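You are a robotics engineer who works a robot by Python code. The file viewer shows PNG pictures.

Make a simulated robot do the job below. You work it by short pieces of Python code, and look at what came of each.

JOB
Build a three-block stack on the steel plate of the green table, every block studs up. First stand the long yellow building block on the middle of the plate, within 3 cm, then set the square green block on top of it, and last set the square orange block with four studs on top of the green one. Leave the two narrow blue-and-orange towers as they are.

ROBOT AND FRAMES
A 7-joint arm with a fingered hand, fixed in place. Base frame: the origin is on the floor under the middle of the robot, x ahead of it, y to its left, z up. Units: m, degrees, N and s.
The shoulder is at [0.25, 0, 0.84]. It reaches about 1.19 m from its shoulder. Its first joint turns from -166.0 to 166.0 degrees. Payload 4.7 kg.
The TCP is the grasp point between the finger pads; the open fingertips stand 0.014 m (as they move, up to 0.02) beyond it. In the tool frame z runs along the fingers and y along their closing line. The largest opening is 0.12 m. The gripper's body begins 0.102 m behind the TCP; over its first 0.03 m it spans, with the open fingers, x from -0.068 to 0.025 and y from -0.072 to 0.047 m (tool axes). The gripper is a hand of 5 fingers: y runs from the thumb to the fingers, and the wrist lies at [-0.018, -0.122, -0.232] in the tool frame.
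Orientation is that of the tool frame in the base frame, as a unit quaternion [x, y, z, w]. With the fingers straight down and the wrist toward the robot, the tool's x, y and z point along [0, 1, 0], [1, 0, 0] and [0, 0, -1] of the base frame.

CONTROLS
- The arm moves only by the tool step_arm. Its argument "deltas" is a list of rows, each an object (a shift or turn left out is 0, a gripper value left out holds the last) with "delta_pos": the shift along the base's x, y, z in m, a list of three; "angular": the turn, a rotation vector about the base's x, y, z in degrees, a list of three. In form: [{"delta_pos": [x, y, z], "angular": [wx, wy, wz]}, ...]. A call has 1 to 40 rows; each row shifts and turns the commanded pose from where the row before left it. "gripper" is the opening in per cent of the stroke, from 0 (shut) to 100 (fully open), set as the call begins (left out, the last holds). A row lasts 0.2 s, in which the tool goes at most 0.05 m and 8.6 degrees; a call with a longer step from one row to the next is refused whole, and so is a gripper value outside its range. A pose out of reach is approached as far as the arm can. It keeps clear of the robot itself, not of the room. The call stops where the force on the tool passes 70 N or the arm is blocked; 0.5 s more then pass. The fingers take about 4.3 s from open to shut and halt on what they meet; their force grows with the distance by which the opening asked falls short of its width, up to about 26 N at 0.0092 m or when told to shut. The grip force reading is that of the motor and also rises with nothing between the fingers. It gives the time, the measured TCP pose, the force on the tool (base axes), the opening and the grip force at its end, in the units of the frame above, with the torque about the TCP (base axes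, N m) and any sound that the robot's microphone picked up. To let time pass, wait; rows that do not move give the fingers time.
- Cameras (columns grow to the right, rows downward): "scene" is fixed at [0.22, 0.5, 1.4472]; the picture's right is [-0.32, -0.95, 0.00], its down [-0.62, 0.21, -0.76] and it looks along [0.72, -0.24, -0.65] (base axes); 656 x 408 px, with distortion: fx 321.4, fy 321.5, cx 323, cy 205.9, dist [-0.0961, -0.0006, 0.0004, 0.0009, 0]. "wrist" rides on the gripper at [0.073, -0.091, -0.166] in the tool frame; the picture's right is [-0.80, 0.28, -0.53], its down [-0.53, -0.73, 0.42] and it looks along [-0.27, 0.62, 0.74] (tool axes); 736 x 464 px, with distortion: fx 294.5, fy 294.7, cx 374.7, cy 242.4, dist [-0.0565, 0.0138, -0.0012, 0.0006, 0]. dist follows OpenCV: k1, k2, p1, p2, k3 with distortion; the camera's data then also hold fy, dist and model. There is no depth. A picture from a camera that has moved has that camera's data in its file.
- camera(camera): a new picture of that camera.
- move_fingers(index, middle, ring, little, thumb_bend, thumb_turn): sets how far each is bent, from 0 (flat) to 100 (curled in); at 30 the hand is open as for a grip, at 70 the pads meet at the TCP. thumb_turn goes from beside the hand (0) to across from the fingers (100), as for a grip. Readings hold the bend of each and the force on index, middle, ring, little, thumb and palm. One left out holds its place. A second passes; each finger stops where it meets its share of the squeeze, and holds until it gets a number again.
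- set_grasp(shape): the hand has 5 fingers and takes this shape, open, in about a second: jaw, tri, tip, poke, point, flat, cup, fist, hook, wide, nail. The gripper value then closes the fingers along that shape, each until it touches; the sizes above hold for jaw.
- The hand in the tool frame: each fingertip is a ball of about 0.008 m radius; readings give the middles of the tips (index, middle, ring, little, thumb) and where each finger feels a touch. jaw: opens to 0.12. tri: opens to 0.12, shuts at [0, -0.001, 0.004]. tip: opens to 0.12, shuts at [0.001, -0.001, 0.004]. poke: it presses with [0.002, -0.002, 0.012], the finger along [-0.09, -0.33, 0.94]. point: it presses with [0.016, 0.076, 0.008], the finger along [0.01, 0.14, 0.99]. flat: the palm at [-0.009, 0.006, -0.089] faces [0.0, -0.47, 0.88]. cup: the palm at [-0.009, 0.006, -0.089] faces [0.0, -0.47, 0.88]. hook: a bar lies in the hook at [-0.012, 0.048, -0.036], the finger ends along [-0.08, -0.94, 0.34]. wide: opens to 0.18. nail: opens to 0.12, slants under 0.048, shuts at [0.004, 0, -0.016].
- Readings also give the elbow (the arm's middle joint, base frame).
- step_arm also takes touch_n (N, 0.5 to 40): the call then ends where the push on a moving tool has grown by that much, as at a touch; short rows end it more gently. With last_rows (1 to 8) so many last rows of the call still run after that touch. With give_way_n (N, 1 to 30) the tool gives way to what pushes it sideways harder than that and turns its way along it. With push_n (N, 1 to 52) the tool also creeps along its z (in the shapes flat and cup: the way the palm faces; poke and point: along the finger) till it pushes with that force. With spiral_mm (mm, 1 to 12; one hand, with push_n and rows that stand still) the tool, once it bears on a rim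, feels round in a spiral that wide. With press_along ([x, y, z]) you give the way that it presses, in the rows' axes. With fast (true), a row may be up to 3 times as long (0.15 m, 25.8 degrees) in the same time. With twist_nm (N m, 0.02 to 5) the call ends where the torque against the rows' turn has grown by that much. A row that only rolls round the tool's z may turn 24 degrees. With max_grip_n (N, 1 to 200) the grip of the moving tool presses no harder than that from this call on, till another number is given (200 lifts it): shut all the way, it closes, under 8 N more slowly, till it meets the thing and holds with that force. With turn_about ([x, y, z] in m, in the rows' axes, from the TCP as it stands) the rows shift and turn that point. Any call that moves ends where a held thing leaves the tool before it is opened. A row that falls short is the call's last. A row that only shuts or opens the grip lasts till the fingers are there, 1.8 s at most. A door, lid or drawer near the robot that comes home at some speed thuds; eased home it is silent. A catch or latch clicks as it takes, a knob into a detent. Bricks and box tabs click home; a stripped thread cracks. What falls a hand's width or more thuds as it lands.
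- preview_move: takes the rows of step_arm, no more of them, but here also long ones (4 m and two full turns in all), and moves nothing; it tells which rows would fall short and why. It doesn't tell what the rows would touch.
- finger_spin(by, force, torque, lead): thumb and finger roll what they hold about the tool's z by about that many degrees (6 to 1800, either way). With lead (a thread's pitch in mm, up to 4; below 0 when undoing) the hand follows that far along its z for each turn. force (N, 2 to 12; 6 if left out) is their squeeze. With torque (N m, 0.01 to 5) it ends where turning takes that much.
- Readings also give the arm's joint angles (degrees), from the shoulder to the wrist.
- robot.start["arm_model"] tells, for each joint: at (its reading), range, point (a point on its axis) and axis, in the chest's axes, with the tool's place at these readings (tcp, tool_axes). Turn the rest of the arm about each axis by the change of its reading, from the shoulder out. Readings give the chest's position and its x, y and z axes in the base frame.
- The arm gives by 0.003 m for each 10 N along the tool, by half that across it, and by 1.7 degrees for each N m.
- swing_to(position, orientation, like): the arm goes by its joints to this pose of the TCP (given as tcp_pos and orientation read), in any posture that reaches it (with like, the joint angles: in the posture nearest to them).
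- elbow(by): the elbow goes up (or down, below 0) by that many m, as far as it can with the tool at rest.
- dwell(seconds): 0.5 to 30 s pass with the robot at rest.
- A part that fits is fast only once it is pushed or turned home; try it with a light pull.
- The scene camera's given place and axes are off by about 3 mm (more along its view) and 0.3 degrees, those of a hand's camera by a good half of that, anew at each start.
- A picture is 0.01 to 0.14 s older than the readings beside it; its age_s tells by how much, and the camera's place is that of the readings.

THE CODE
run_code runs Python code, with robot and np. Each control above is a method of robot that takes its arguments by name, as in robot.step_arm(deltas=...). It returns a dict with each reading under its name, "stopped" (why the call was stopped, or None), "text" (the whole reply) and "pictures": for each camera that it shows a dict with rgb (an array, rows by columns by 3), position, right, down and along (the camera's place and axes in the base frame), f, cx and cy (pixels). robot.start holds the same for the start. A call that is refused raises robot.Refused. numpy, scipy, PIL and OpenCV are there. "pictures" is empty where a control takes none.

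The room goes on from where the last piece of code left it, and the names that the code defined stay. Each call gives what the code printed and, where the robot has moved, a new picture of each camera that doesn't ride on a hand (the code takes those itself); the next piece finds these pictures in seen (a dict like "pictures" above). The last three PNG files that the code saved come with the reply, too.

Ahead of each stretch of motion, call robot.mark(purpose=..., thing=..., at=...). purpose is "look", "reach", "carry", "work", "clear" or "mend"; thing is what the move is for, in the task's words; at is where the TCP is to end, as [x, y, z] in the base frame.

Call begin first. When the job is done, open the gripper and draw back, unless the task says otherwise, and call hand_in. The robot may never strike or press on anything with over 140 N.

Request:
begin()

```text
The code runs in /workdir/runs/start0.
time: 0.0
tcp_pos: [0.396, -0.1364, 1.1516]
orientation: [0.707, 0.707, 0.001, 0.0]
force: [-0.8, -0.5, 0.7]
moment: [0.03, 0.05, -0.03]
finger_gap: 0.1194
grasp_force: 0.1
shape: jaw
bend: [30.0, 30.0, 30.0, 30.0, 30.0, 97.0]
finger forces: [0.0, 0.0, 0.0, 0.1, 0.1, 0.0]
fingertips: [[0.0076, 0.0678, 0.0039], [-0.0138, 0.0674, 0.0052], [-0.0329, 0.0694, 0.0002], [-0.0515, 0.067, -0.0226], [0.0001, -0.0696, 0.003]]
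joint angles: [81.2, -37.6, 1.3, 114.5, 36.6, 94.2, -75.9]
elbow: [0.2117, 0.2537, 1.2543]
chest position: [0.2503, -0.0009, 0.8397]
chest axes: [[1.0, -0.0004, -0.0001], [0.0004, 1.0, 0.0], [0.0001, 0.0, 1.0]]
at 0 s; pictures: scene
```

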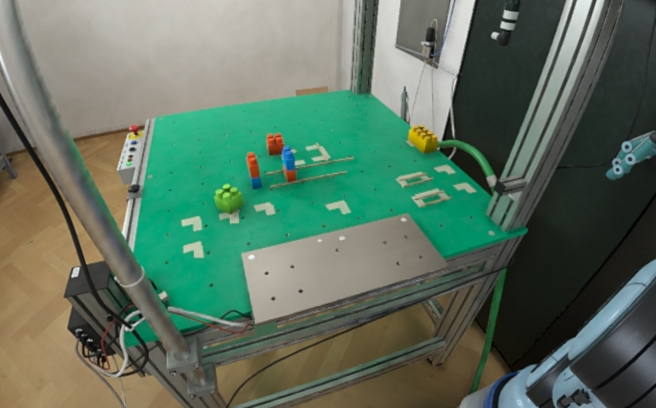

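```python
import cv2, json
from PIL import Image
print(robot.start.keys())
print(robot.start['text'])
print(robot.start['arm_model'])
s=robot.camera(camera='scene'); w=robot.camera(camera='wrist')
for r in (s,w):
    for k,p in r['pictures'].items():
        print(k,{a:b for a,b in p.items() if a!='rgb'})
S=s['pictures']['scene']; W0=w['pictures']['wrist']
Image.fromarray(S['rgb']).resize((1968,1224),Image.LANCZOS).save('s.png')
Image.fromarray(W0['rgb']).resize((1472,928),Image.LANCZOS).save('w.png')
```

```text
dict_keys(['stopped', 'text', 'time', 'tcp_pos', 'orientation', 'force', 'moment', 'finger_gap', 'grasp_force', 'shape', 'bend', 'finger forces', 'fingertips', 'joint angles', 'elbow', 'chest position', 'chest axes', 'pictures', 'arm_model'])
time: 0.0
tcp_pos: [0.396, -0.1364, 1.1516]
orientation: [0.707, 0.707, 0.001, 0.0]
force: [-0.8, -0.5, 0.7]
moment: [0.03, 0.05, -0.03]
finger_gap: 0.1194
grasp_force: 0.1
shape: jaw
bend: [30.0, 30.0, 30.0, 30.0, 30.0, 97.0]
finger forces: [0.0, 0.0, 0.0, 0.1, 0.1, 0.0]
fingertips: [[0.0076, 0.0678, 0.0039], [-0.0138, 0.0674, 0.0052], [-0.0329, 0.0694, 0.0002], [-0.0515, 0.067, -0.0226], [0.0001, -0.0696, 0.003]]
joint angles: [81.2, -37.6, 1.3, 114.5, 36.6, 94.2, -75.9]
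elbow: [0.2117, 0.2537, 1.2543]
chest position: [0.2503, -0.0009, 0.8397]
chest axes: [[1.0, -0.0004, -0.0001], [0.0004, 1.0, 0.0], [0.0001, 0.0, 1.0]]
{'at': [81.16, -37.59, 1.26, 114.52, 36.6, 94.17, -75.86], 'range': [[-164.0, 164.0], [-84.0, 118.0], [-26.0, 95.0], [2.0, 147.0], [-164.0, 164.0], [-115.0, 115.0], [-172.0, 172.0]], 'point': [[-0.0001, 0.0, -0.1599], [-0.0001, 0.0, 0.0001], [-0.0229, 0.1469, 0.1933], [-0.0399, 0.2558, 0.4149], [-0.0204, 0.1305, 0.4848], [0.0238, -0.1539, 0.545], [0.066, -0.1539, 0.4891]], 'axis': [[0.0001, 0.0, -1.0], [0.9881, 0.1537, 0.0001], [0.9881, 0.1537, 0.0001], [0.9881, 0.1537, 0.0001], [0.1504, -0.9672, 0.2047], [0.7745, 0.244, 0.5837], [0.6019, -0.0002, -0.7986]], 'slides': [False, False, False, False, False, False, False], 'tcp': [0.1463, -0.1361, 0.3127], 'tool_axes': [[0.0004, 1.0, 0.0], [1.0, -0.0004, 0.0001], [0.0001, 0.0, -1.0]]}
scene {'position': array([0.22  , 0.5   , 1.4472]), 'right': array([-0.3176, -0.9482,  0.    ]), 'down': array([-0.6186,  0.2072, -0.7579]), 'along': array([ 0.7186, -0.2407, -0.6524]), 'f': 321.4, 'cx': 323.0, 'cy': 205.9, 'fy': 321.5, 'dist': array([-0.0961, -0.0006,  0.0004,  0.0009,  0.    ]), 'model': 'radial', 'age_s': 0.057}
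wrist {'position': array([ 0.3047, -0.0639,  1.3181]), 'right': array([ 0.2785, -0.8032,  0.5266]), 'down': array([-0.7326, -0.5323, -0.4244]), 'along': array([ 0.6211, -0.2676, -0.7366]), 'f': 294.5, 'cx': 374.7, 'cy': 242.4, 'fy': 294.7, 'dist': array([-0.0565,  0.0138, -0.0012,  0.0006,  0.    ]), 'model': 'radial', 'age_s': 0.049}
at 0 s; pictures: s.png, w.png
```

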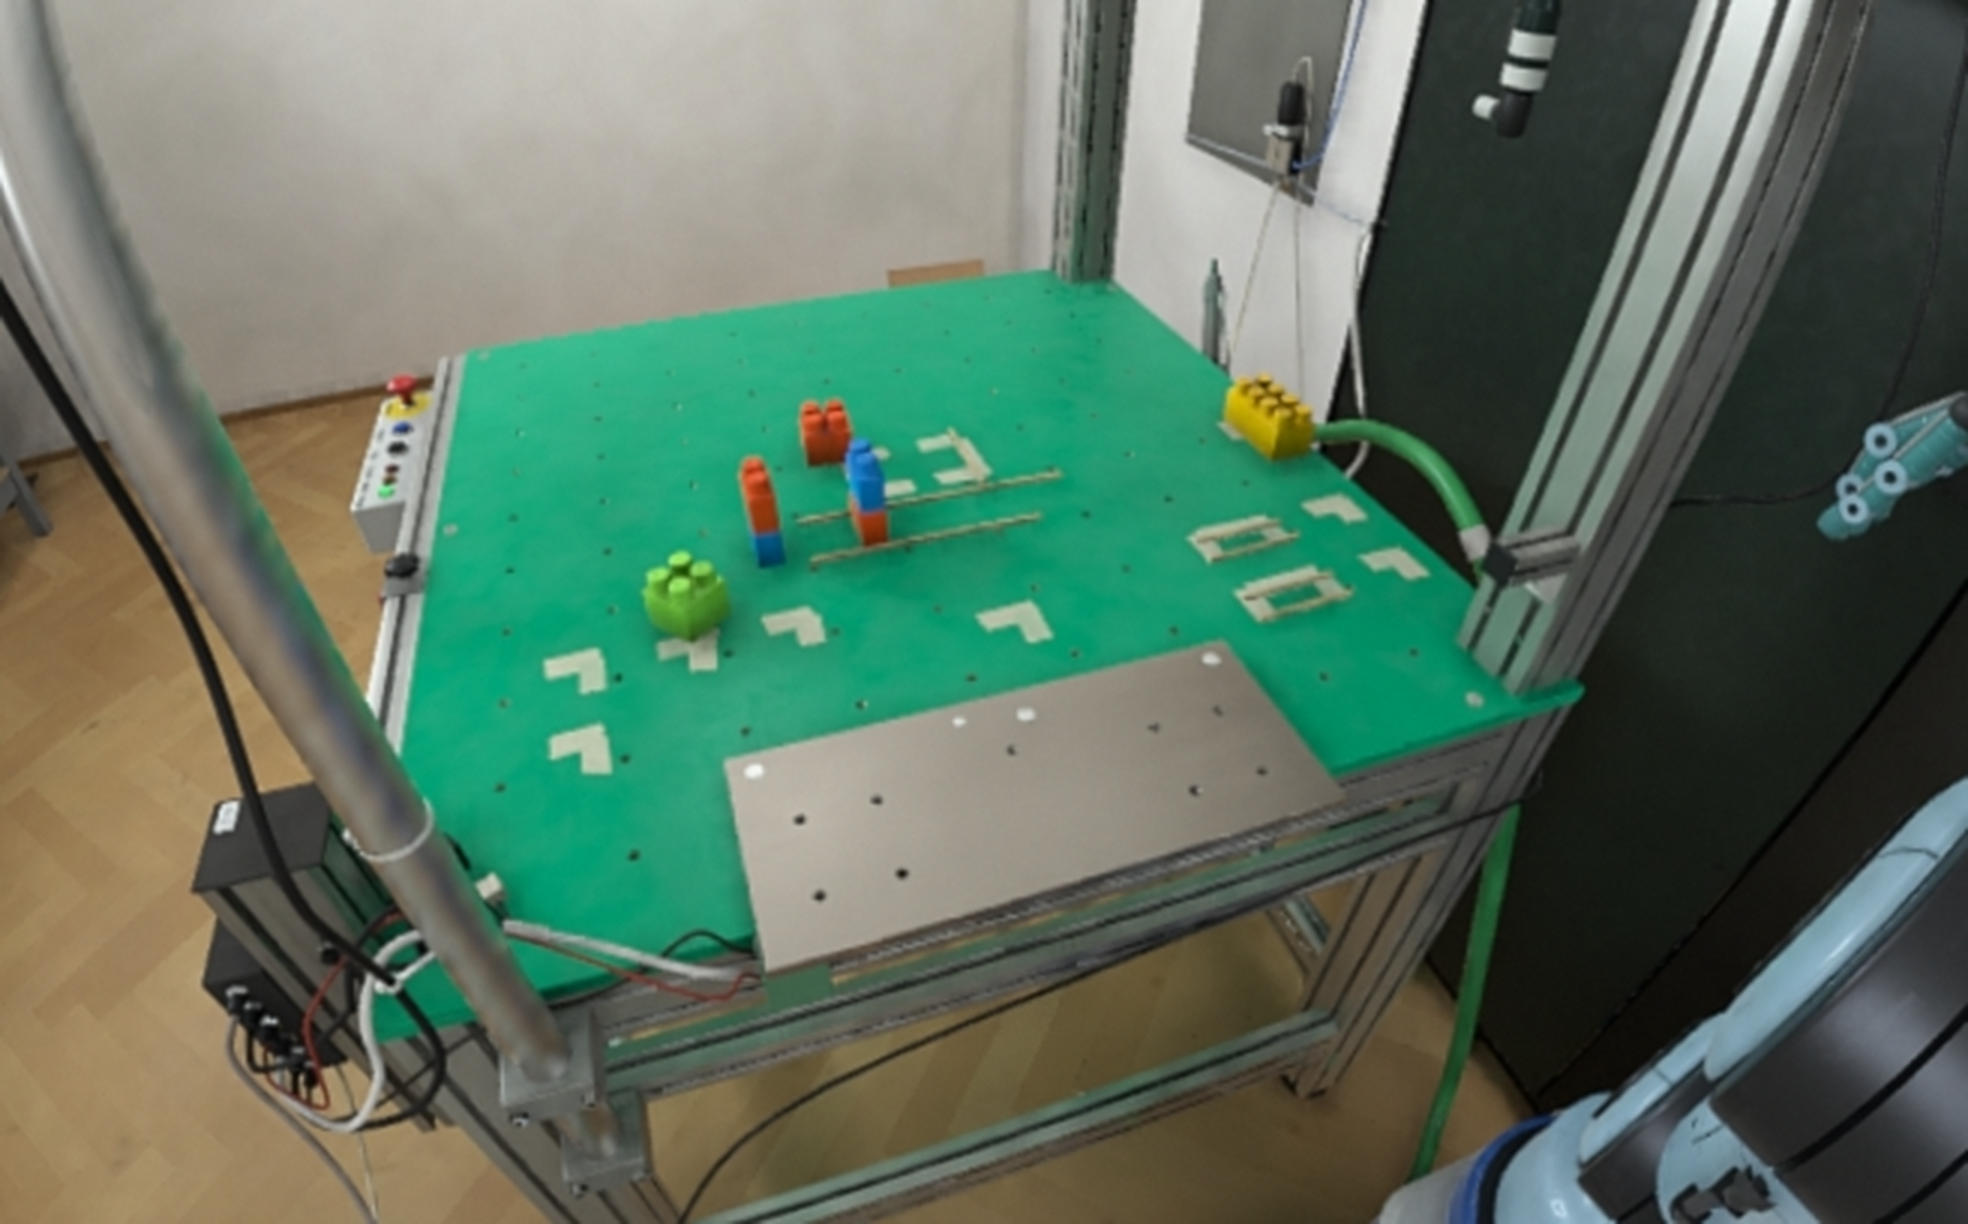

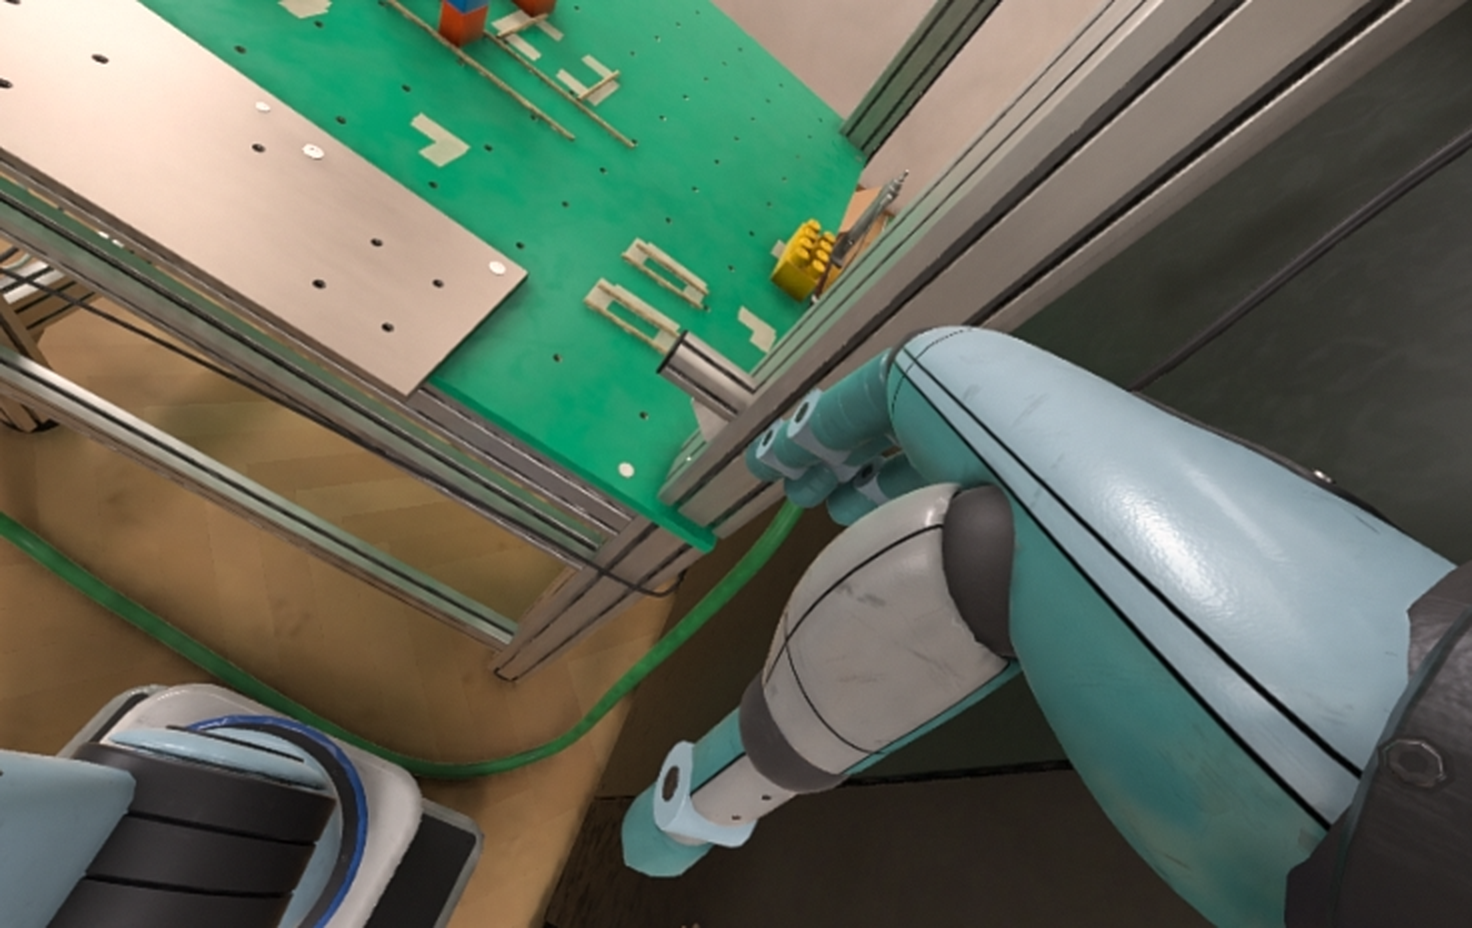

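```python
from scipy.spatial.transform import Rotation as R
from PIL import ImageDraw
def KD(p): return np.array([[p['f'],0,p['cx']],[0,p['fy'],p['cy']],[0,0,1.]]), np.array(p['dist'],float)
def CR(p):
    M=np.array([p['right'],p['down'],p['along']],float).T
    u,_,v=np.linalg.svd(M); return u@v
def ray(p,uv):
    K,D=KD(p)
    n=cv2.undistortPointsIter(np.array([[uv]],float),K,D,None,None,(cv2.TERM_CRITERIA_COUNT|cv2.TERM_CRITERIA_EPS,100,1e-10))[0,0]
    d=CR(p)@np.array([n[0],n[1],1]); return np.array(p['position'],float), d/np.linalg.norm(d)
def onz(p,uv,z):
    o,d=ray(p,uv); return o+d*(z-o[2])/d[2]
def proj(p,X):
    K,D=KD(p); X=np.atleast_2d(np.array(X,float)); Xc=(X-p['position'])@CR(p)
    return cv2.projectPoints(Xc,np.zeros(3),np.zeros(3),K,D)[0][:,0]
def tri(*obs):
    A=np.zeros((3,3));b=np.zeros(3);rs=[]
    for p,uv in obs:
        o,d=ray(p,uv);P=np.eye(3)-np.outer(d,d);A+=P;b+=P@o;rs.append((o,P))
    X=np.linalg.solve(A,b); return X,[np.linalg.norm(P@(X-o)) for o,P in rs]
def crop(p,box,sc,name,pts=None,grid=10,lines=None):
    x0,y0,x1,y1=box
    im=Image.fromarray(p['rgb']).crop(box).resize(((x1-x0)*sc,(y1-y0)*sc),Image.BICUBIC)
    d=ImageDraw.Draw(im)
    if grid:
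        for x in range((x0//grid+1)*grid,x1,grid):
            X=(x-x0+.5)*sc; d.line([X,0,X,8],fill='white'); d.text((X+2,8),str(x),fill='white')
        for y in range((y0//grid+1)*grid,y1,grid):
            Y=(y-y0+.5)*sc; d.line([0,Y,8,Y],fill='white'); d.text((10,Y-4),str(y),fill='white')
    f=lambda q:((q[0]-x0+.5)*sc,(q[1]-y0+.5)*sc)
    if pts is not None:
        for q in pts:
            X,Y=f(q); d.ellipse([X-2,Y-2,X+2,Y+2],fill='magenta')
    if lines is not None:
        for l in lines: d.line([f(q) for q in l],fill='magenta')
    if name: im.save(name)
    return im
np.set_printoptions(precision=4,suppress=True)
s3=lambda x,y:((x+.5)/3-.5,(y+.5)/3-.5); w2=lambda x,y:((x+.5)/2-.5,(y+.5)/2-.5)
pairs={'screwR':((1211,658),(497,268)),'screwM':((1025,714),(313,151)),'screwS':((959,721),(263,106)),'hole':((1011,749),(258,148)),'h2':((1194,790),(319,284)),'h3':((1261,771),(388,327)),'h4':((876,800),(100,58)),'cornerFR':((1222,641),(528,273)),'cornerNR':((1345,796),(407,395)),'tscrew':((1474,699),(626,469)),'thole':((1324,677),(557,357)),'thole2':((1413,652),(643,415)),'th3':((1173,630),(520,245)),'th4':((1075,653),(432,185)),'th5':((971,678),(341,120)),'th6':((862,704),(240,49)),'tcorner':((1583,688),(716,541)),'ybot':((1275,461),(771,280))}
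for k,(a,b) in pairs.items():
    print(k,*tri((S,s3(*a)),(W0,w2(*b))))
crop(S,(395,115,455,165),18,'a.png');crop(S,(200,120,320,225),10,'b.png');crop(W0,(370,95,440,165),14,'c.png')
```

```text
screwR [0.7451 0.0966 0.8603] [np.float64(0.0012960964290227096), np.float64(0.0012960964290227091)]
screwM [0.7351 0.2788 0.8601] [np.float64(0.0007262744497658842), np.float64(0.0007262744497657789)]
screwS [0.745  0.3337 0.8607] [np.float64(0.00035564162188456), np.float64(0.0003556416218844583)]
hole [0.7025 0.3032 0.8593] [np.float64(0.0010910515871533758), np.float64(0.0010910515871535797)]
h2 [0.6174 0.1824 0.8586] [np.float64(0.000935394275044322), np.float64(0.0009353942750441409)]
h3 [0.6178 0.1218 0.8583] [np.float64(0.00045184581992663373), np.float64(0.0004518458199269487)]
h4 [0.6879 0.4196 0.8586] [np.float64(0.00039642690960535633), np.float64(0.00039642690960524276)]
cornerFR [0.7651 0.0736 0.858 ] [np.float64(0.0005979019282468398), np.float64(0.0005979019282468017)]
cornerNR [0.5721 0.0729 0.8589] [np.float64(0.0011871845747069905), np.float64(0.0011871845747067546)]
tscrew [ 0.6325 -0.1108  0.8488] [np.float64(0.0005499426757523279), np.float64(0.0005499426757522119)]
thole [0.7023 0.002  0.8476] [np.float64(0.00044392349959806294), np.float64(0.0004439234995978931)]
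thole2 [ 0.7032 -0.0989  0.8466] [np.float64(0.0012037020109646939), np.float64(0.001203702010964675)]
th3 [0.8034 0.1024 0.8473] [np.float64(0.0007225578855875089), np.float64(0.0007225578855872493)]
th4 [0.8026 0.2033 0.8472] [np.float64(0.0014574092699861602), np.float64(0.001457409269986215)]
th5 [0.8038 0.3034 0.8464] [np.float64(0.0006347641953105929), np.float64(0.0006347641953107941)]
th6 [0.8021 0.4035 0.8477] [np.float64(0.0004427098249949158), np.float64(0.0004427098249951827)]
tcorner [ 0.6121 -0.2209  0.8501] [np.float64(0.0027099197818148224), np.float64(0.0027099197818147135)]
ybot [ 1.0335 -0.1543  0.8511] [np.float64(0.0001739478811058287), np.float64(0.00017394788110596305)]
at 0 s; pictures: a.png, b.png, c.png
```

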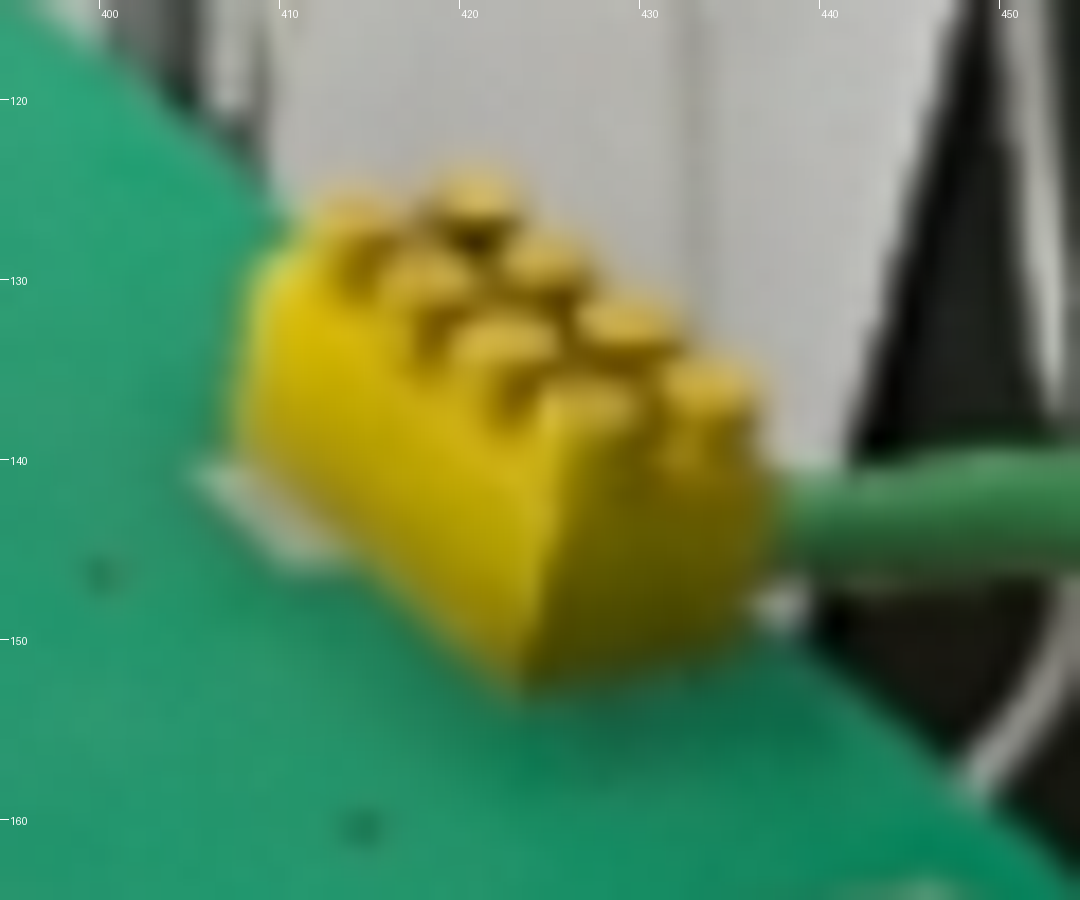

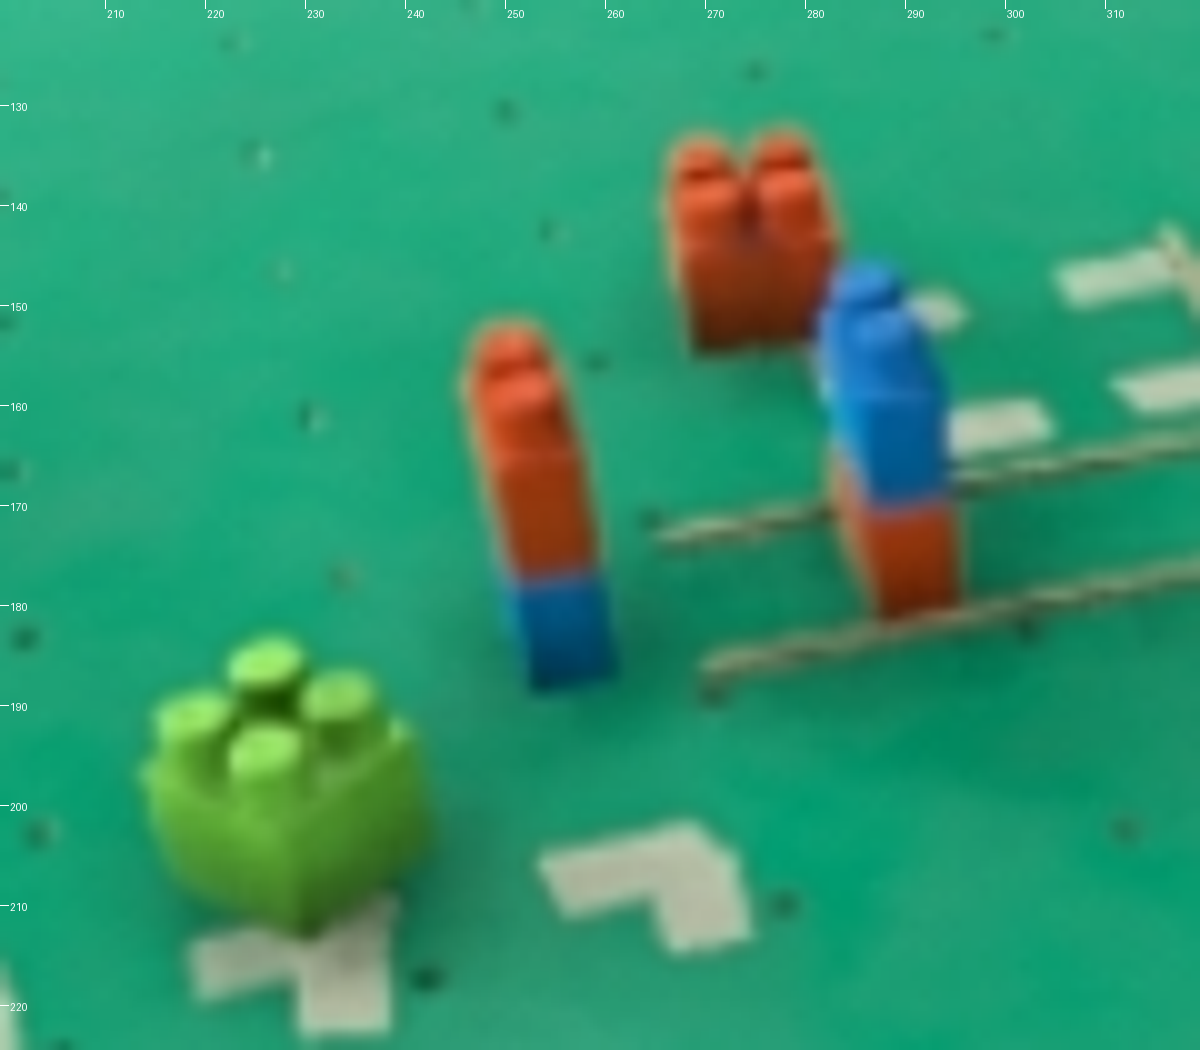

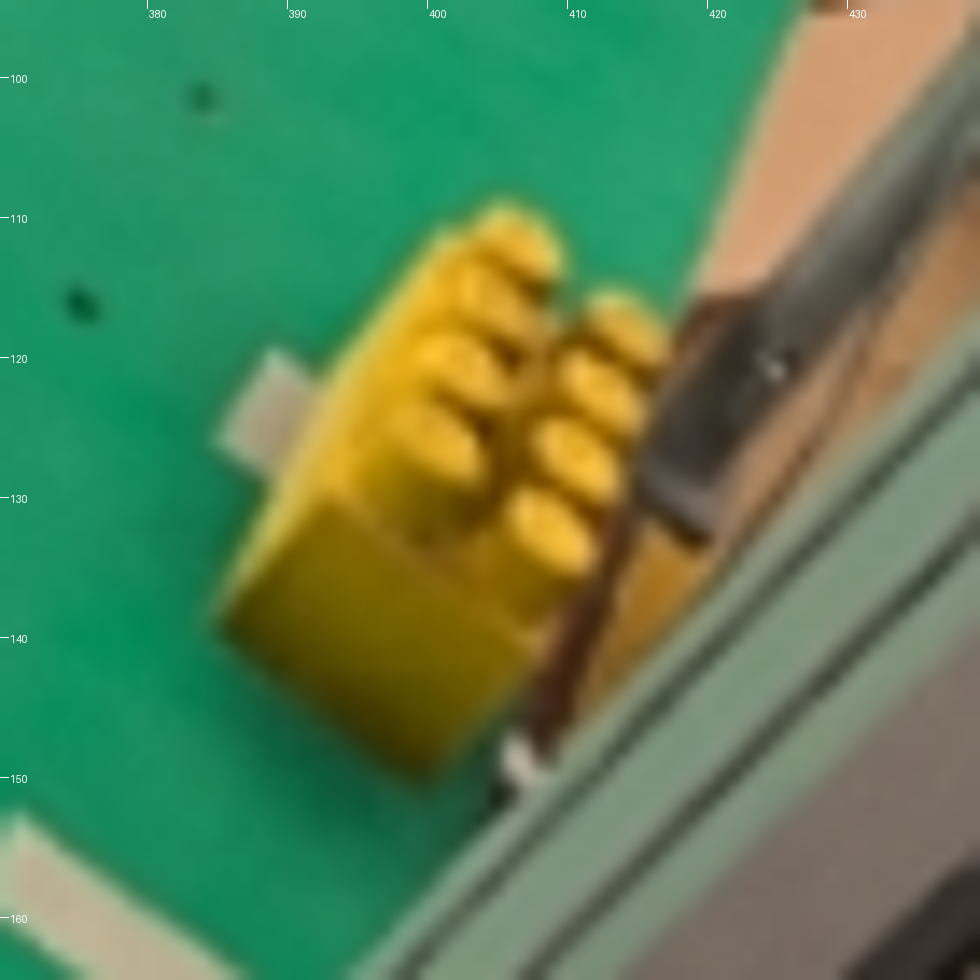

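```python
ZT=0.848; ZP=0.859
ys=[(427.0,136.9),(422.5,133.5),(418.2,130.0),(414.0,126.6),(433.7,135.9),(429.3,132.4),(424.9,129),(420.8,125.5)]
yw=[(400.7,126),(402.6,120.8),(404.8,116),(406.5,111.8),(409,132.3),(410.8,127.1),(412.4,122.3),(414,117.8)]
for a,b in zip(ys,yw): print(*tri((S,a),(W0,b)))
print('y corners',tri((S,(423.5,153.3)),(W0,(384.8,139.3))),tri((S,(435.5,150.3)),(W0,(399.5,151))),tri((S,(425.5,143)),(W0,(393,129.6))))
print([onz(S,q,ZT) for q in [(423.5,153.3),(435.5,150.3),(407,139.5)]])
print('plate',[onz(S,s3(*q),ZP) for q in [(725,761),(1222,641),(1345,796),(765,976)]])
for zz in (0.905,):
    print('green',[onz(S,q,zz) for q in [(226,185.7),(233.2,188.9),(226,194.4),(218.7,191)]])
    print('orange',[onz(S,q,zz) for q in [(269.4,134.5),(277.6,133.6),(278.5,137.9),(270.2,138.8)]])
print('green bot',[onz(S,q,ZT) for q in [(230,213.5),(243,203),(217,207.5)]])
print('orange bot',[onz(S,q,ZT) for q in [(268.7,155.2),(284,153.5)]])
print('towers',[onz(S,q,ZT) for q in [(252.5,189),(261.5,187.5),(287,182),(295.7,180.5)]])
print('table corners',[onz(S,s3(*q),ZT) for q in [(467,352),(1110,270),(1583,688),(375,1035)]])
print('post R',[onz(S,s3(*q),ZT) for q in [(1458,645),(1512,693),(1570,680)]],[onz(W0,w2(*q),ZT) for q in [(660,497),(712,532)]])
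print('far post',[onz(S,s3(*q),ZT) for q in [(1055,272),(1075,284),(1112,280)]])
print('pole',[onz(S,s3(*q),ZT) for q in [(545,1060)]])
crop(S,(440,0,656,250),5,'a.png',grid=20);crop(W0,(300,0,520,280),4,'b.png',grid=20)
```

```text
[ 1.055  -0.1658  0.9026] [np.float64(0.00126313642532793), np.float64(0.0012631364253282266)]
[ 1.082  -0.1642  0.9029] [np.float64(0.0007795522992342088), np.float64(0.0007795522992343094)]
[ 1.1107 -0.164   0.9029] [np.float64(0.0004751208079658565), np.float64(0.0004751208079660877)]
[ 1.1392 -0.1637  0.9022] [np.float64(0.000994122664089774), np.float64(0.0009941226640896833)]
[ 1.0559 -0.1945  0.9023] [np.float64(0.0005929228411296584), np.float64(0.0005929228411297142)]
[ 1.0824 -0.1932  0.9032] [np.float64(0.0003482400581743739), np.float64(0.00034824005817444604)]
[ 1.1099 -0.1921  0.9032] [np.float64(0.00043707287351204546), np.float64(0.00043707287351216467)]
[ 1.137  -0.1914  0.9038] [np.float64(0.0009484476515367659), np.float64(0.0009484476515368535)]
y corners (array([ 1.0384, -0.1531,  0.8484]), [np.float64(0.00033284402082253196), np.float64(0.0003328440208224686)]) (array([ 1.0427, -0.2074,  0.8469]), [np.float64(0.0018456189741969846), np.float64(0.0018456189741969228)]) (array([ 1.041 , -0.1541,  0.8877]), [np.float64(0.0012857276544065), np.float64(0.0012857276544067208)])
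[array([ 1.0395, -0.1539,  0.848 ]), array([ 1.0443, -0.2082,  0.848 ]), array([ 1.1463, -0.1479,  0.848 ])]
plate [array([0.7643, 0.5256, 0.859 ]), array([0.765, 0.074, 0.859]), array([0.5735, 0.0725, 0.859 ]), array([0.5673, 0.5269, 0.859 ])]
green [array([0.987 , 0.5316, 0.905 ]), array([0.9653, 0.5137, 0.905 ]), array([0.9468, 0.5354, 0.905 ]), array([0.9688, 0.5535, 0.905 ])]
orange [array([1.2428, 0.3566, 0.905 ]), array([1.2397, 0.3278, 0.905 ]), array([1.2079, 0.3315, 0.905 ]), array([1.2112, 0.36  , 0.905 ])]
green bot [array([0.932 , 0.5367, 0.848 ]), array([0.9662, 0.4954, 0.848 ]), array([0.9702, 0.5701, 0.848 ])]
orange bot [array([1.2004, 0.3734, 0.848 ]), array([1.1938, 0.3196, 0.848 ])]
towers [array([1.0238, 0.4584, 0.848 ]), array([1.0224, 0.4307, 0.848 ]), array([1.0248, 0.3495, 0.848 ]), array([1.0237, 0.3216, 0.848 ])]
table corners [array([1.6937, 0.7951, 0.848 ]), array([ 1.6597, -0.231 ,  0.848 ]), array([ 0.6102, -0.2215,  0.848 ]), array([0.6049, 0.7872, 0.848 ])]
post R [array([ 0.6974, -0.1467,  0.848 ]), array([ 0.628 , -0.1513,  0.848 ]), array([ 0.6228, -0.2175,  0.848 ])] [array([ 0.6258, -0.1524,  0.848 ]), array([ 0.6233, -0.2148,  0.848 ])]
far post [array([ 1.6788, -0.1386,  0.848 ]), array([ 1.6195, -0.1493,  0.848 ]), array([ 1.6175, -0.2148,  0.848 ])]
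pole [array([0.5563, 0.6745, 0.848 ])]
at 0 s; pictures: a.png, b.png
```

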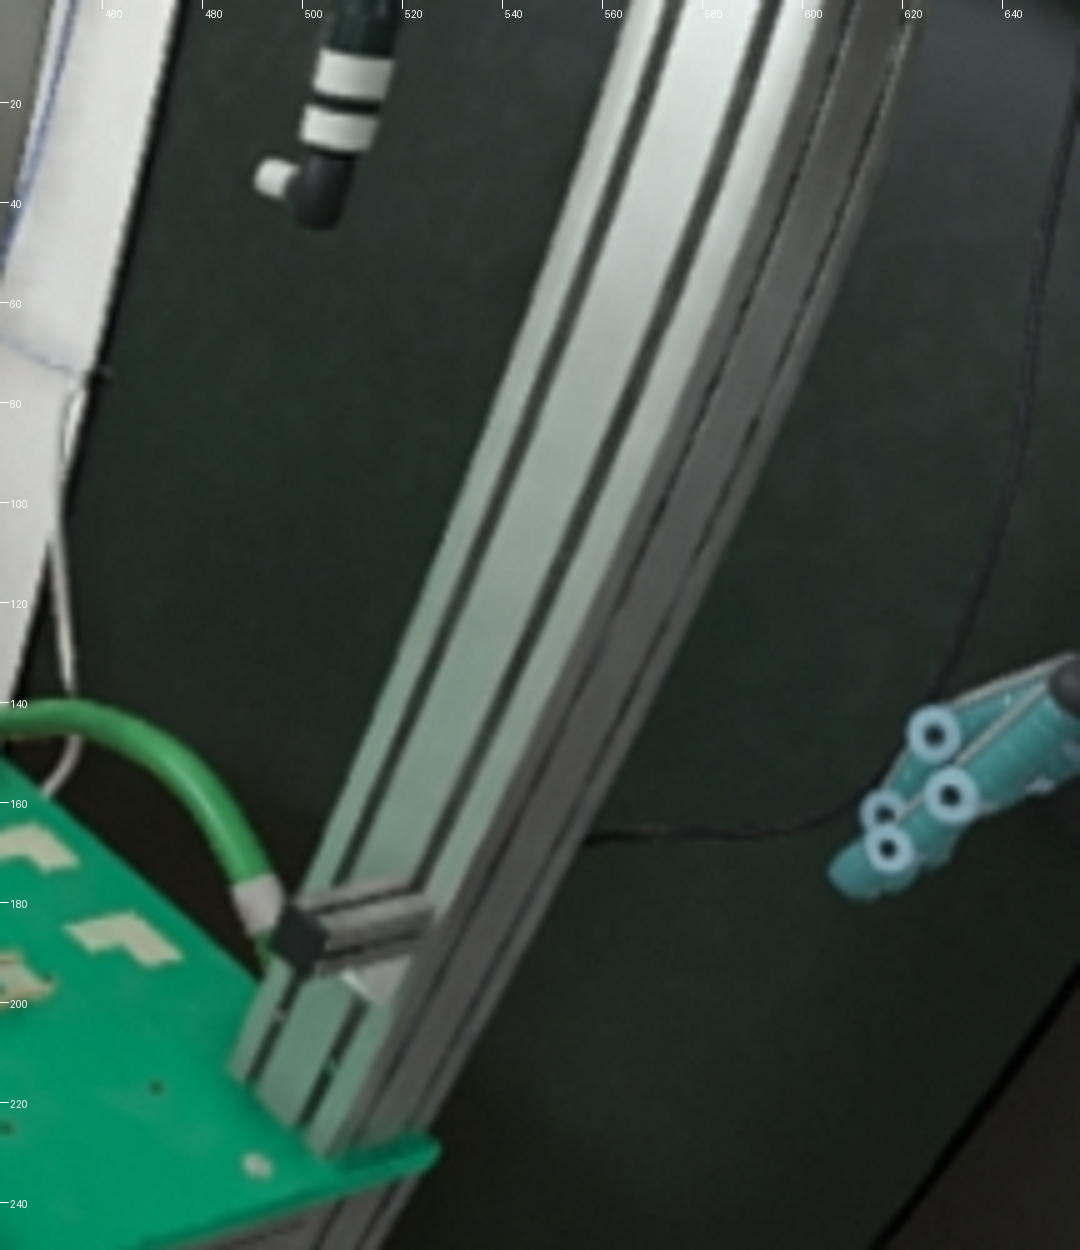

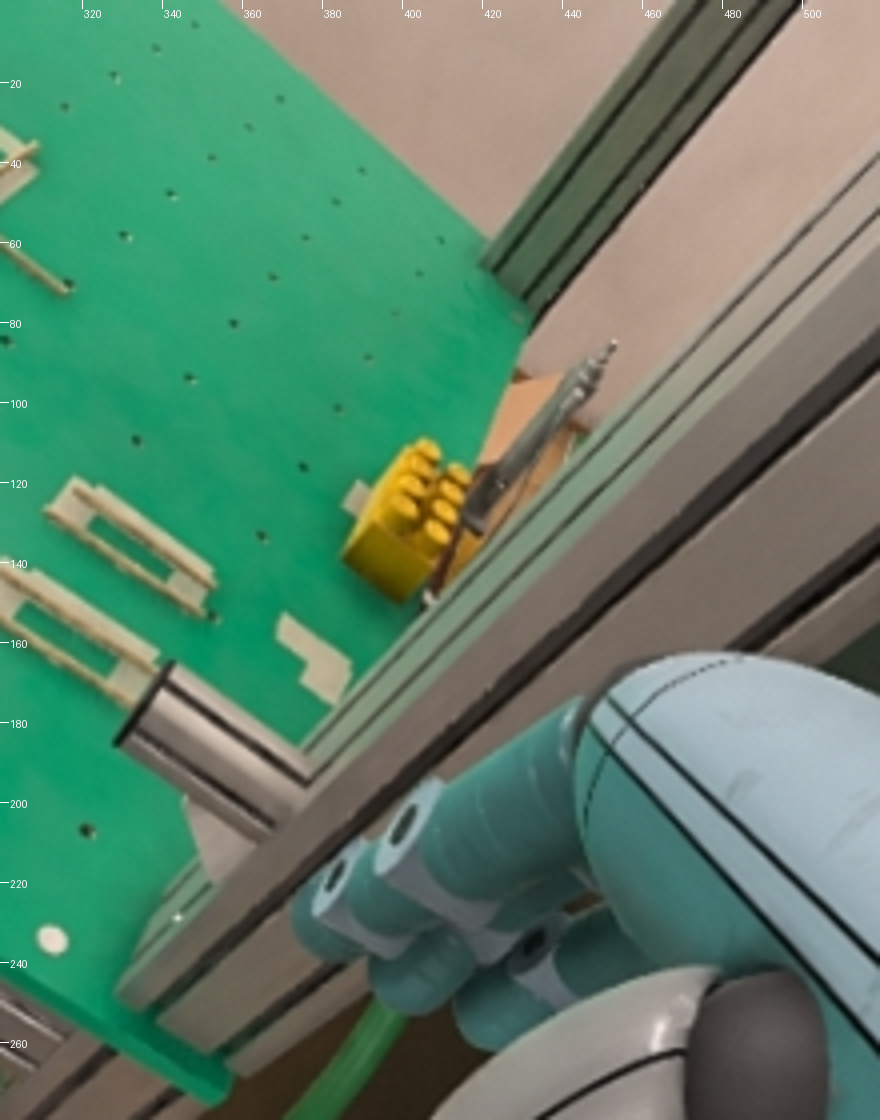

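```python
print('grey tip',tri((S,s3(1214,260)),(W0,(453,85))))
print('bracket end',tri((S,(499,187)),(W0,(335,175))))
o,d=ray(S,(503,44))
for t in np.arange(0.6,1.7,0.1): 
    X=o+t*d; print(X,proj(W0,X))
print('hose',[onz(S,s3(1315,433),z) for z in (0.85,0.8)])
o,d=ray(S,s3(20,100))
for t in np.arange(0.2,0.8,0.1): print('pole',o+t*d)
AM=robot.start['arm_model']; CH=np.array([0.25,0,0.84])
def fk(q):
    P=[np.array(x,float) for x in AM['point']];A=[np.array(x,float)/np.linalg.norm(x) for x in AM['axis']]
    T=np.array(AM['tcp'],float);M=np.array(AM['tool_axes'],float).T
    for i in range(7):
        r=R.from_rotvec(A[i]*np.radians(q[i]-AM['at'][i])).as_matrix()
        for j in range(i+1,7): P[j]=P[i]+r@(P[j]-P[i]);A[j]=r@A[j]
        T=P[i]+r@(T-P[i]);M=r@M
    return T+CH,M,np.array(P)+CH
print(fk(AM['at']))
```

```text
grey tip (array([ 1.3916, -0.2583,  0.9568]), [np.float64(0.00010120235433644634), np.float64(0.00010120235433628149)])
bracket end (array([ 0.6439, -0.0805,  0.9995]), [np.float64(0.0015319776385508564), np.float64(0.0015319776385507103)])
[0.6232 0.0707 1.3323] [[ 351.8203 -372.3675]]
[ 0.6903 -0.0008  1.3131] [[ 441.6384 -145.0125]]
[ 0.7575 -0.0723  1.294 ] [[486.9487 -53.7071]]
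[ 0.8247 -0.1439  1.2748] [[514.9555   1.243 ]]
[ 0.8919 -0.2154  1.2557] [[533.8024  38.5098]]
[ 0.9591 -0.287   1.2365] [[547.2687  65.4727]]
[ 1.0263 -0.3585  1.2174] [[557.3366  85.8686]]
[ 1.0935 -0.4301  1.1982] [[565.1334 101.8221]]
[ 1.1607 -0.5016  1.179 ] [[571.3424 114.6335]]
[ 1.2279 -0.5731  1.1599] [[576.4003 125.1429]]
[ 1.2951 -0.6447  1.1407] [[580.5981 133.9165]]
hose [array([ 1.0781, -0.2415,  0.85  ]), array([ 1.1499, -0.3036,  0.8   ])]
pole [0.3973 0.5908 1.4299]
pole [0.486  0.6363 1.4212]
pole [0.5747 0.6817 1.4125]
pole [0.6633 0.7271 1.4039]
pole [0.752  0.7725 1.3952]
pole [0.8407 0.818  1.3865]
pole [0.9293 0.8634 1.3778]
(array([ 0.3963, -0.1361,  1.1527]), array([[ 0.0004,  1.    ,  0.0001],
       [ 1.    , -0.0004,  0.    ],
       [ 0.    ,  0.0001, -1.    ]]), array([[ 0.2499,  0.    ,  0.6801],
       [ 0.2499,  0.    ,  0.8401],
       [ 0.2271,  0.1469,  1.0333],
       [ 0.2101,  0.2558,  1.2549],
       [ 0.2296,  0.1305,  1.3248],
       [ 0.2738, -0.1539,  1.385 ],
       [ 0.316 , -0.1539,  1.3291]]))
at 0 s; pictures: none, as the robot has not moved
```

```python
T,M,P=fk(AM['at'])
def dist_ray_seg(p,uv,a,b):
    o,d=ray(p,uv);ts=np.linspace(0,1,101);X=a+ts[:,None]*(b-a);v=X-o
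    dd=np.linalg.norm(v-np.outer(v@d,d),axis=1);return dd.min(),ts[dd.argmin()]
print(proj(S,P))
for q in [(1960,785),(1850,855),(1715,1020),(1600,1095),(1490,1140)]:
    print(q,[dist_ray_seg(S,s3(*q),P[i],P[i+1]) for i in (0,1,2)])
from scipy.spatial.transform import Slerp
from scipy.interpolate import CubicSpline, PchipInterpolator
R0=R.from_matrix(np.array([[0,1,0],[1,0,0],[0,0,-1.]]).T)
def ori(yaw,tilt=0):  # yaw: azimuth of tool y; tilt about tool y
    return R.from_euler('z',yaw,degrees=True)*R0*R.from_euler('y',tilt,degrees=True)
print(ori(-88.3,20).as_matrix(),ori(-88.3,20).apply([-0.018,-0.122,-0.232]))
cmd_p=np.array(robot.start['tcp_pos']);cmd_R=R.from_quat(robot.start['orientation'])
def plan(wps,vmax=0.04,wmax=7.0,p0=None,r0=None,ease=True):
    p0=cmd_p if p0 is None else p0; r0=cmd_R if r0 is None else r0
    ps=np.array([p0]+[w[0] for w in wps],float);rs=R.concatenate([r0]+[w[1] for w in wps])
    seg=[max(np.linalg.norm(ps[i+1]-ps[i])/vmax,np.degrees((rs[i+1]*rs[i].inv()).magnitude())/wmax,1e-3) for i in range(len(wps))]
    t=np.r_[0,np.cumsum(seg)];f=PchipInterpolator(t,ps);sl=Slerp(t,rs)
    tt=np.linspace(0,t[-1],600);PP=f(tt);RR=sl(tt)
    c=np.r_[0,np.cumsum(np.maximum(np.linalg.norm(np.diff(PP,axis=0),axis=1)/vmax,np.degrees((RR[1:]*RR[:-1].inv()).magnitude())/wmax))]
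    n=int(np.ceil(c[-1]+(1.4 if ease and c[-1]>2 else 0)));n=max(n,1);w=np.ones(n)
    if ease and n>=4: w[0]=w[-1]=0.45;w[1]=w[-2]=0.85
    u=np.r_[0,np.cumsum(w)]/w.sum()*c[-1];ts=np.clip(np.interp(u,c,tt),0,t[-1]);ts[-1]=t[-1]
    Q=f(ts);RQ=sl(ts)
    rows=[{'delta_pos':(Q[i+1]-Q[i]).tolist(),'angular':(RQ[i+1]*RQ[i].inv()).as_rotvec(degrees=True).tolist()} for i in range(n)]
    return rows,Q,RQ
wps=[((0.50,0.0,1.16),ori(-15,3)),((0.70,0.04,1.15),ori(-45,10)),((0.92,-0.04,1.10),ori(-75,17)),((1.09,-0.17,0.99),ori(-88.3,20)),((1.096,-0.179,0.875),ori(-88.3,20))]
rows,Q,RQ=plan(wps)
print(len(rows))
for q,r in zip(Q,RQ): 
    wv=q+r.apply([-0.018,-0.122,-0.232]);print(q,wv,round(np.degrees(np.arctan2(wv[1],wv[0]-.25))))
pv=robot.preview_move(deltas=rows);print(pv)
```

```text
[[532.9609 413.3475]
 [570.8525 386.1765]
 [583.9422 391.1364]
 [664.3448 353.2318]
 [717.131  218.0195]
 [593.1532 152.6486]
 [711.1352 137.2074]]
(1960, 785) [(np.float64(0.27075976461124684), np.float64(1.0)), (np.float64(0.18312226650000044), np.float64(1.0)), (np.float64(0.06487599555232959), np.float64(1.0))]
(1850, 855) [(np.float64(0.20722478025159624), np.float64(1.0)), (np.float64(0.1419128992321346), np.float64(1.0)), (np.float64(0.05854080817522109), np.float64(1.0))]
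(1715, 1020) [(np.float64(0.08610993662484244), np.float64(1.0)), (np.float64(0.06574441877600518), np.float64(1.0)), (np.float64(0.053574109552509644), np.float64(0.51))]
(1600, 1095) [(np.float64(0.07207608348395037), np.float64(0.78)), (np.float64(0.06823782078198108), np.float64(1.0)), (np.float64(0.06823782078198108), np.float64(0.0))]
(1490, 1140) [(np.float64(0.10144600566948446), np.float64(0.0)), (np.float64(0.10897150686648353), np.float64(1.0)), (np.float64(0.10897150686648353), np.float64(0.0))]
[[ 0.9393  0.0297  0.3419]
 [ 0.0279 -0.9996  0.0101]
 [ 0.342   0.     -0.9397]] [-0.0998  0.1191  0.2119]
27
[ 0.396  -0.1364  1.1516] [ 0.2737 -0.1547  1.3834] -81
[ 0.4028 -0.1205  1.153 ] [ 0.28   -0.137   1.3846] -78
[ 0.4172 -0.0911  1.1552] [ 0.2935 -0.1043  1.3867] -67
[ 0.4371 -0.0582  1.1574] [ 0.3126 -0.0671  1.3886] -47
[ 0.4612 -0.0283  1.1591] [ 0.3361 -0.0325  1.3901] -21
[ 0.4913 -0.0043  1.16  ] [ 0.3657 -0.0033  1.3907] -2
[0.5266 0.0101 1.1597] [0.3992 0.0192 1.3892] 7
[0.5636 0.021  1.1584] [0.4348 0.0382 1.3868] 12
[0.6011 0.0294 1.1567] [0.4718 0.0544 1.384 ] 14
[0.6391 0.0356 1.1544] [0.5099 0.0682 1.3809] 15
[0.6774 0.0393 1.1518] [0.5492 0.0797 1.3775] 15
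[0.7158 0.0393 1.1485] [0.5885 0.0882 1.3731] 15
[0.7534 0.0331 1.1434] [0.6268 0.0906 1.3663] 14
[0.7897 0.0221 1.1367] [0.6645 0.0878 1.3581] 12
[0.8247 0.0079 1.1288] [0.7014 0.0816 1.3488] 10
[ 0.8586 -0.0081  1.1197] [0.7379 0.0733 1.3385] 9
[ 0.8917 -0.0252  1.1097] [0.7743 0.0639 1.3272] 7
[ 0.9243 -0.0423  1.0985] [0.8108 0.0541 1.3149] 6
[ 0.9558 -0.0614  1.087 ] [0.8441 0.0387 1.3027] 4
[ 0.9858 -0.0824  1.0751] [0.8758 0.021  1.2902] 2
[ 1.0147 -0.1044  1.0621] [0.9064 0.0022 1.2765] 0
[ 1.0422 -0.1267  1.0469] [ 0.9359 -0.0169  1.2606] -1
[ 1.0676 -0.1485  1.0279] [ 0.9636 -0.0352  1.2409] -3
[ 1.0872 -0.1668  1.0007] [ 0.9863 -0.0493  1.2128] -4
[ 1.0927 -0.174   0.9634] [ 0.9929 -0.0549  1.1753] -4
[ 1.095  -0.1774  0.9251] [ 0.9951 -0.0583  1.1369] -4
[ 1.0959 -0.1788  0.8923] [ 0.996  -0.0597  1.1042] -5
[ 1.096 -0.179  0.875] [ 0.9962 -0.0599  1.0869] -5
{'stopped': None, 'text': 'every row is in reach\nfingertips at the last pose, as now bent (base frame): [[1.107, -0.246, 0.875], [1.088, -0.247, 0.867], [1.068, -0.248, 0.865], [1.043, -0.247, 0.879], [1.096, -0.109, 0.873]]', 'every row is in reach': '', 'fingertips at the last pose, as now bent (base frame)': [[1.107, -0.246, 0.875], [1.088, -0.247, 0.867], [1.068, -0.248, 0.865], [1.043, -0.247, 0.879], [1.096, -0.109, 0.873]], 'pictures': {}}
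at 0 s; pictures: scene
```

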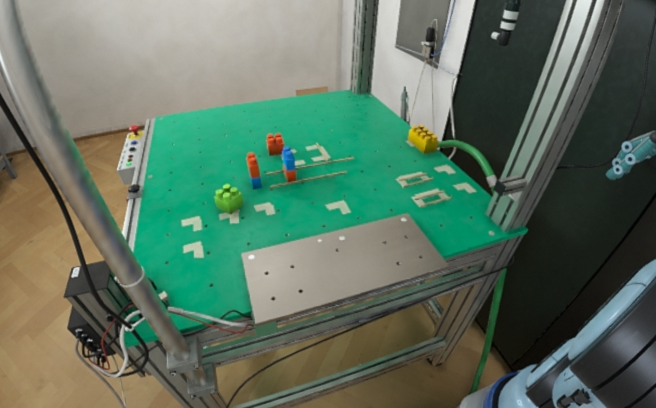

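```python
LOG=[]
def show(r):
    print({k:r.get(k) for k in ['stopped','time','tcp_pos','orientation','force','moment','finger_gap','grasp_force','finger forces','joint angles','elbow']})
def go(wps,vmax=0.04,wmax=7.0,ease=True,**kw):
    global cmd_p,cmd_R,last
    rows,Q,RQ=plan(wps,vmax,wmax,ease=ease)
    r=robot.step_arm(deltas=rows,**kw); last=r
    if r['stopped']: cmd_p=np.array(r['tcp_pos']);cmd_R=R.from_quat(r['orientation'])
    else: cmd_p=Q[-1];cmd_R=RQ[-1]
    show(r); print('err',np.array(r['tcp_pos'])-Q[-1],(R.from_quat(r['orientation'])*RQ[-1].inv()).as_rotvec(degrees=True))
    return r
def wp(name=None):
    r=robot.camera(camera='wrist');p=r['pictures']['wrist'];p['r']={k:v for k,v in r.items() if k!='pictures'}
    if name: Image.fromarray(p['rgb']).resize((1472,928),Image.LANCZOS).save(name)
    return p
robot.mark(purpose='reach',thing='long yellow building block',at=[1.096,-0.179,0.875])
r=robot.set_grasp(shape='tri');print(r['text'])
r=go([((0.465,-0.085,1.15),ori(-6,2)),((0.53,0.0,1.145),ori(-15,4))],gripper=80)
print(r['text'])
W1=wp('w.png'); print(W1['r']['text'])
o,d=ray(S,(503,44))
for t in np.arange(0.6,1.7,0.1): 
    X=o+t*d; print(X,proj(W1,X)*2)
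```

```text
time: 0.9
tcp_pos: [0.396, -0.1362, 1.1516]
orientation: [0.707, 0.707, 0.001, 0.0]
force: [0.5, -1.0, 0.4]
moment: [-0.01, 0.02, 0.02]
finger_gap: 0.1185
grasp_force: 0.0
shape: tri
bend: [31.0, 30.0, 94.0, 93.0, 31.0, 97.0]
finger forces: [0.0, 0.1, 0.0, 0.1, 0.0, 0.0]
fingertips: [[0.0098, 0.0679, 0.0041], [-0.0113, 0.0678, 0.0047], [-0.0298, -0.0088, -0.0646], [-0.0427, -0.0111, -0.0676], [0.0004, -0.0688, 0.0029]]
joint angles: [81.2, -37.6, 1.3, 114.5, 36.6, 94.2, -75.9]
elbow: [0.2117, 0.2537, 1.2543]
chest position: [0.2503, -0.0007, 0.8397]
chest axes: [[1.0, 0.0001, -0.0001], [-0.0001, 1.0, 0.0], [0.0001, 0.0, 1.0]]
{'stopped': None, 'time': 3.2, 'tcp_pos': [0.5284, 0.0004, 1.1469], 'orientation': [0.792, 0.609, 0.028, -0.02], 'force': [-0.2, -0.7, -0.5], 'moment': [-0.02, 0.0, 0.02], 'finger_gap': 0.0978, 'grasp_force': 0.1, 'finger forces': [0.1, 0.0, 0.0, 0.1, 0.1, 0.0], 'joint angles': [0.3, -38.6, 1.7, 115.6, -6.3, 64.6, 16.8], 'elbow': [-0.0168, 0.0026, 1.2512]}
err [-0.0016  0.0004  0.0019] [-0.0912 -0.1195  0.1114]
time: 3.2
tcp_pos: [0.5284, 0.0004, 1.1469]
orientation: [0.792, 0.609, 0.028, -0.02]
force: [-0.2, -0.7, -0.5]
moment: [-0.02, 0.0, 0.02]
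finger_gap: 0.0978
grasp_force: 0.1
shape: tri
bend: [38.0, 38.0, 95.0, 96.0, 37.0, 98.0]
finger forces: [0.1, 0.0, 0.0, 0.1, 0.1, 0.0]
fingertips: [[0.0101, 0.0561, 0.0051], [-0.0108, 0.0552, 0.0044], [-0.0299, -0.0095, -0.0662], [-0.0436, -0.0095, -0.0741], [0.0004, -0.0574, 0.0039]]
joint angles: [0.3, -38.6, 1.7, 115.6, -6.3, 64.6, 16.8]
elbow: [-0.0168, 0.0026, 1.2512]
joints allow a turn about the tool's z of: [90.0, -120.0]
chest position: [0.2502, -0.0008, 0.8397]
chest axes: [[1.0, 0.0, -0.0001], [0.0, 1.0, 0.0], [0.0001, 0.0, 1.0]]
taken
[0.6232 0.0707 1.3323] [[ 915.7886 -469.9299]]
[ 0.6903 -0.0008  1.3131] [[1034.2487 -103.2324]]
[ 0.7575 -0.0723  1.294 ] [[1079.3      20.9258]]
[ 0.8247 -0.1439  1.2748] [[1102.5689   85.3494]]
[ 0.8919 -0.2154  1.2557] [[1116.6938  124.8417]]
[ 0.9591 -0.287   1.2365] [[1126.1592  151.5243]]
[ 1.0263 -0.3585  1.2174] [[1132.9377  170.7558]]
[ 1.0935 -0.4301  1.1982] [[1138.0288  185.2727]]
[ 1.1607 -0.5016  1.179 ] [[1141.9916  196.6184]]
[ 1.2279 -0.5731  1.1599] [[1145.1634  205.7291]]
[ 1.2951 -0.6447  1.1407] [[1147.7591  213.2056]]
at 3 s; pictures: scene, w.png
```

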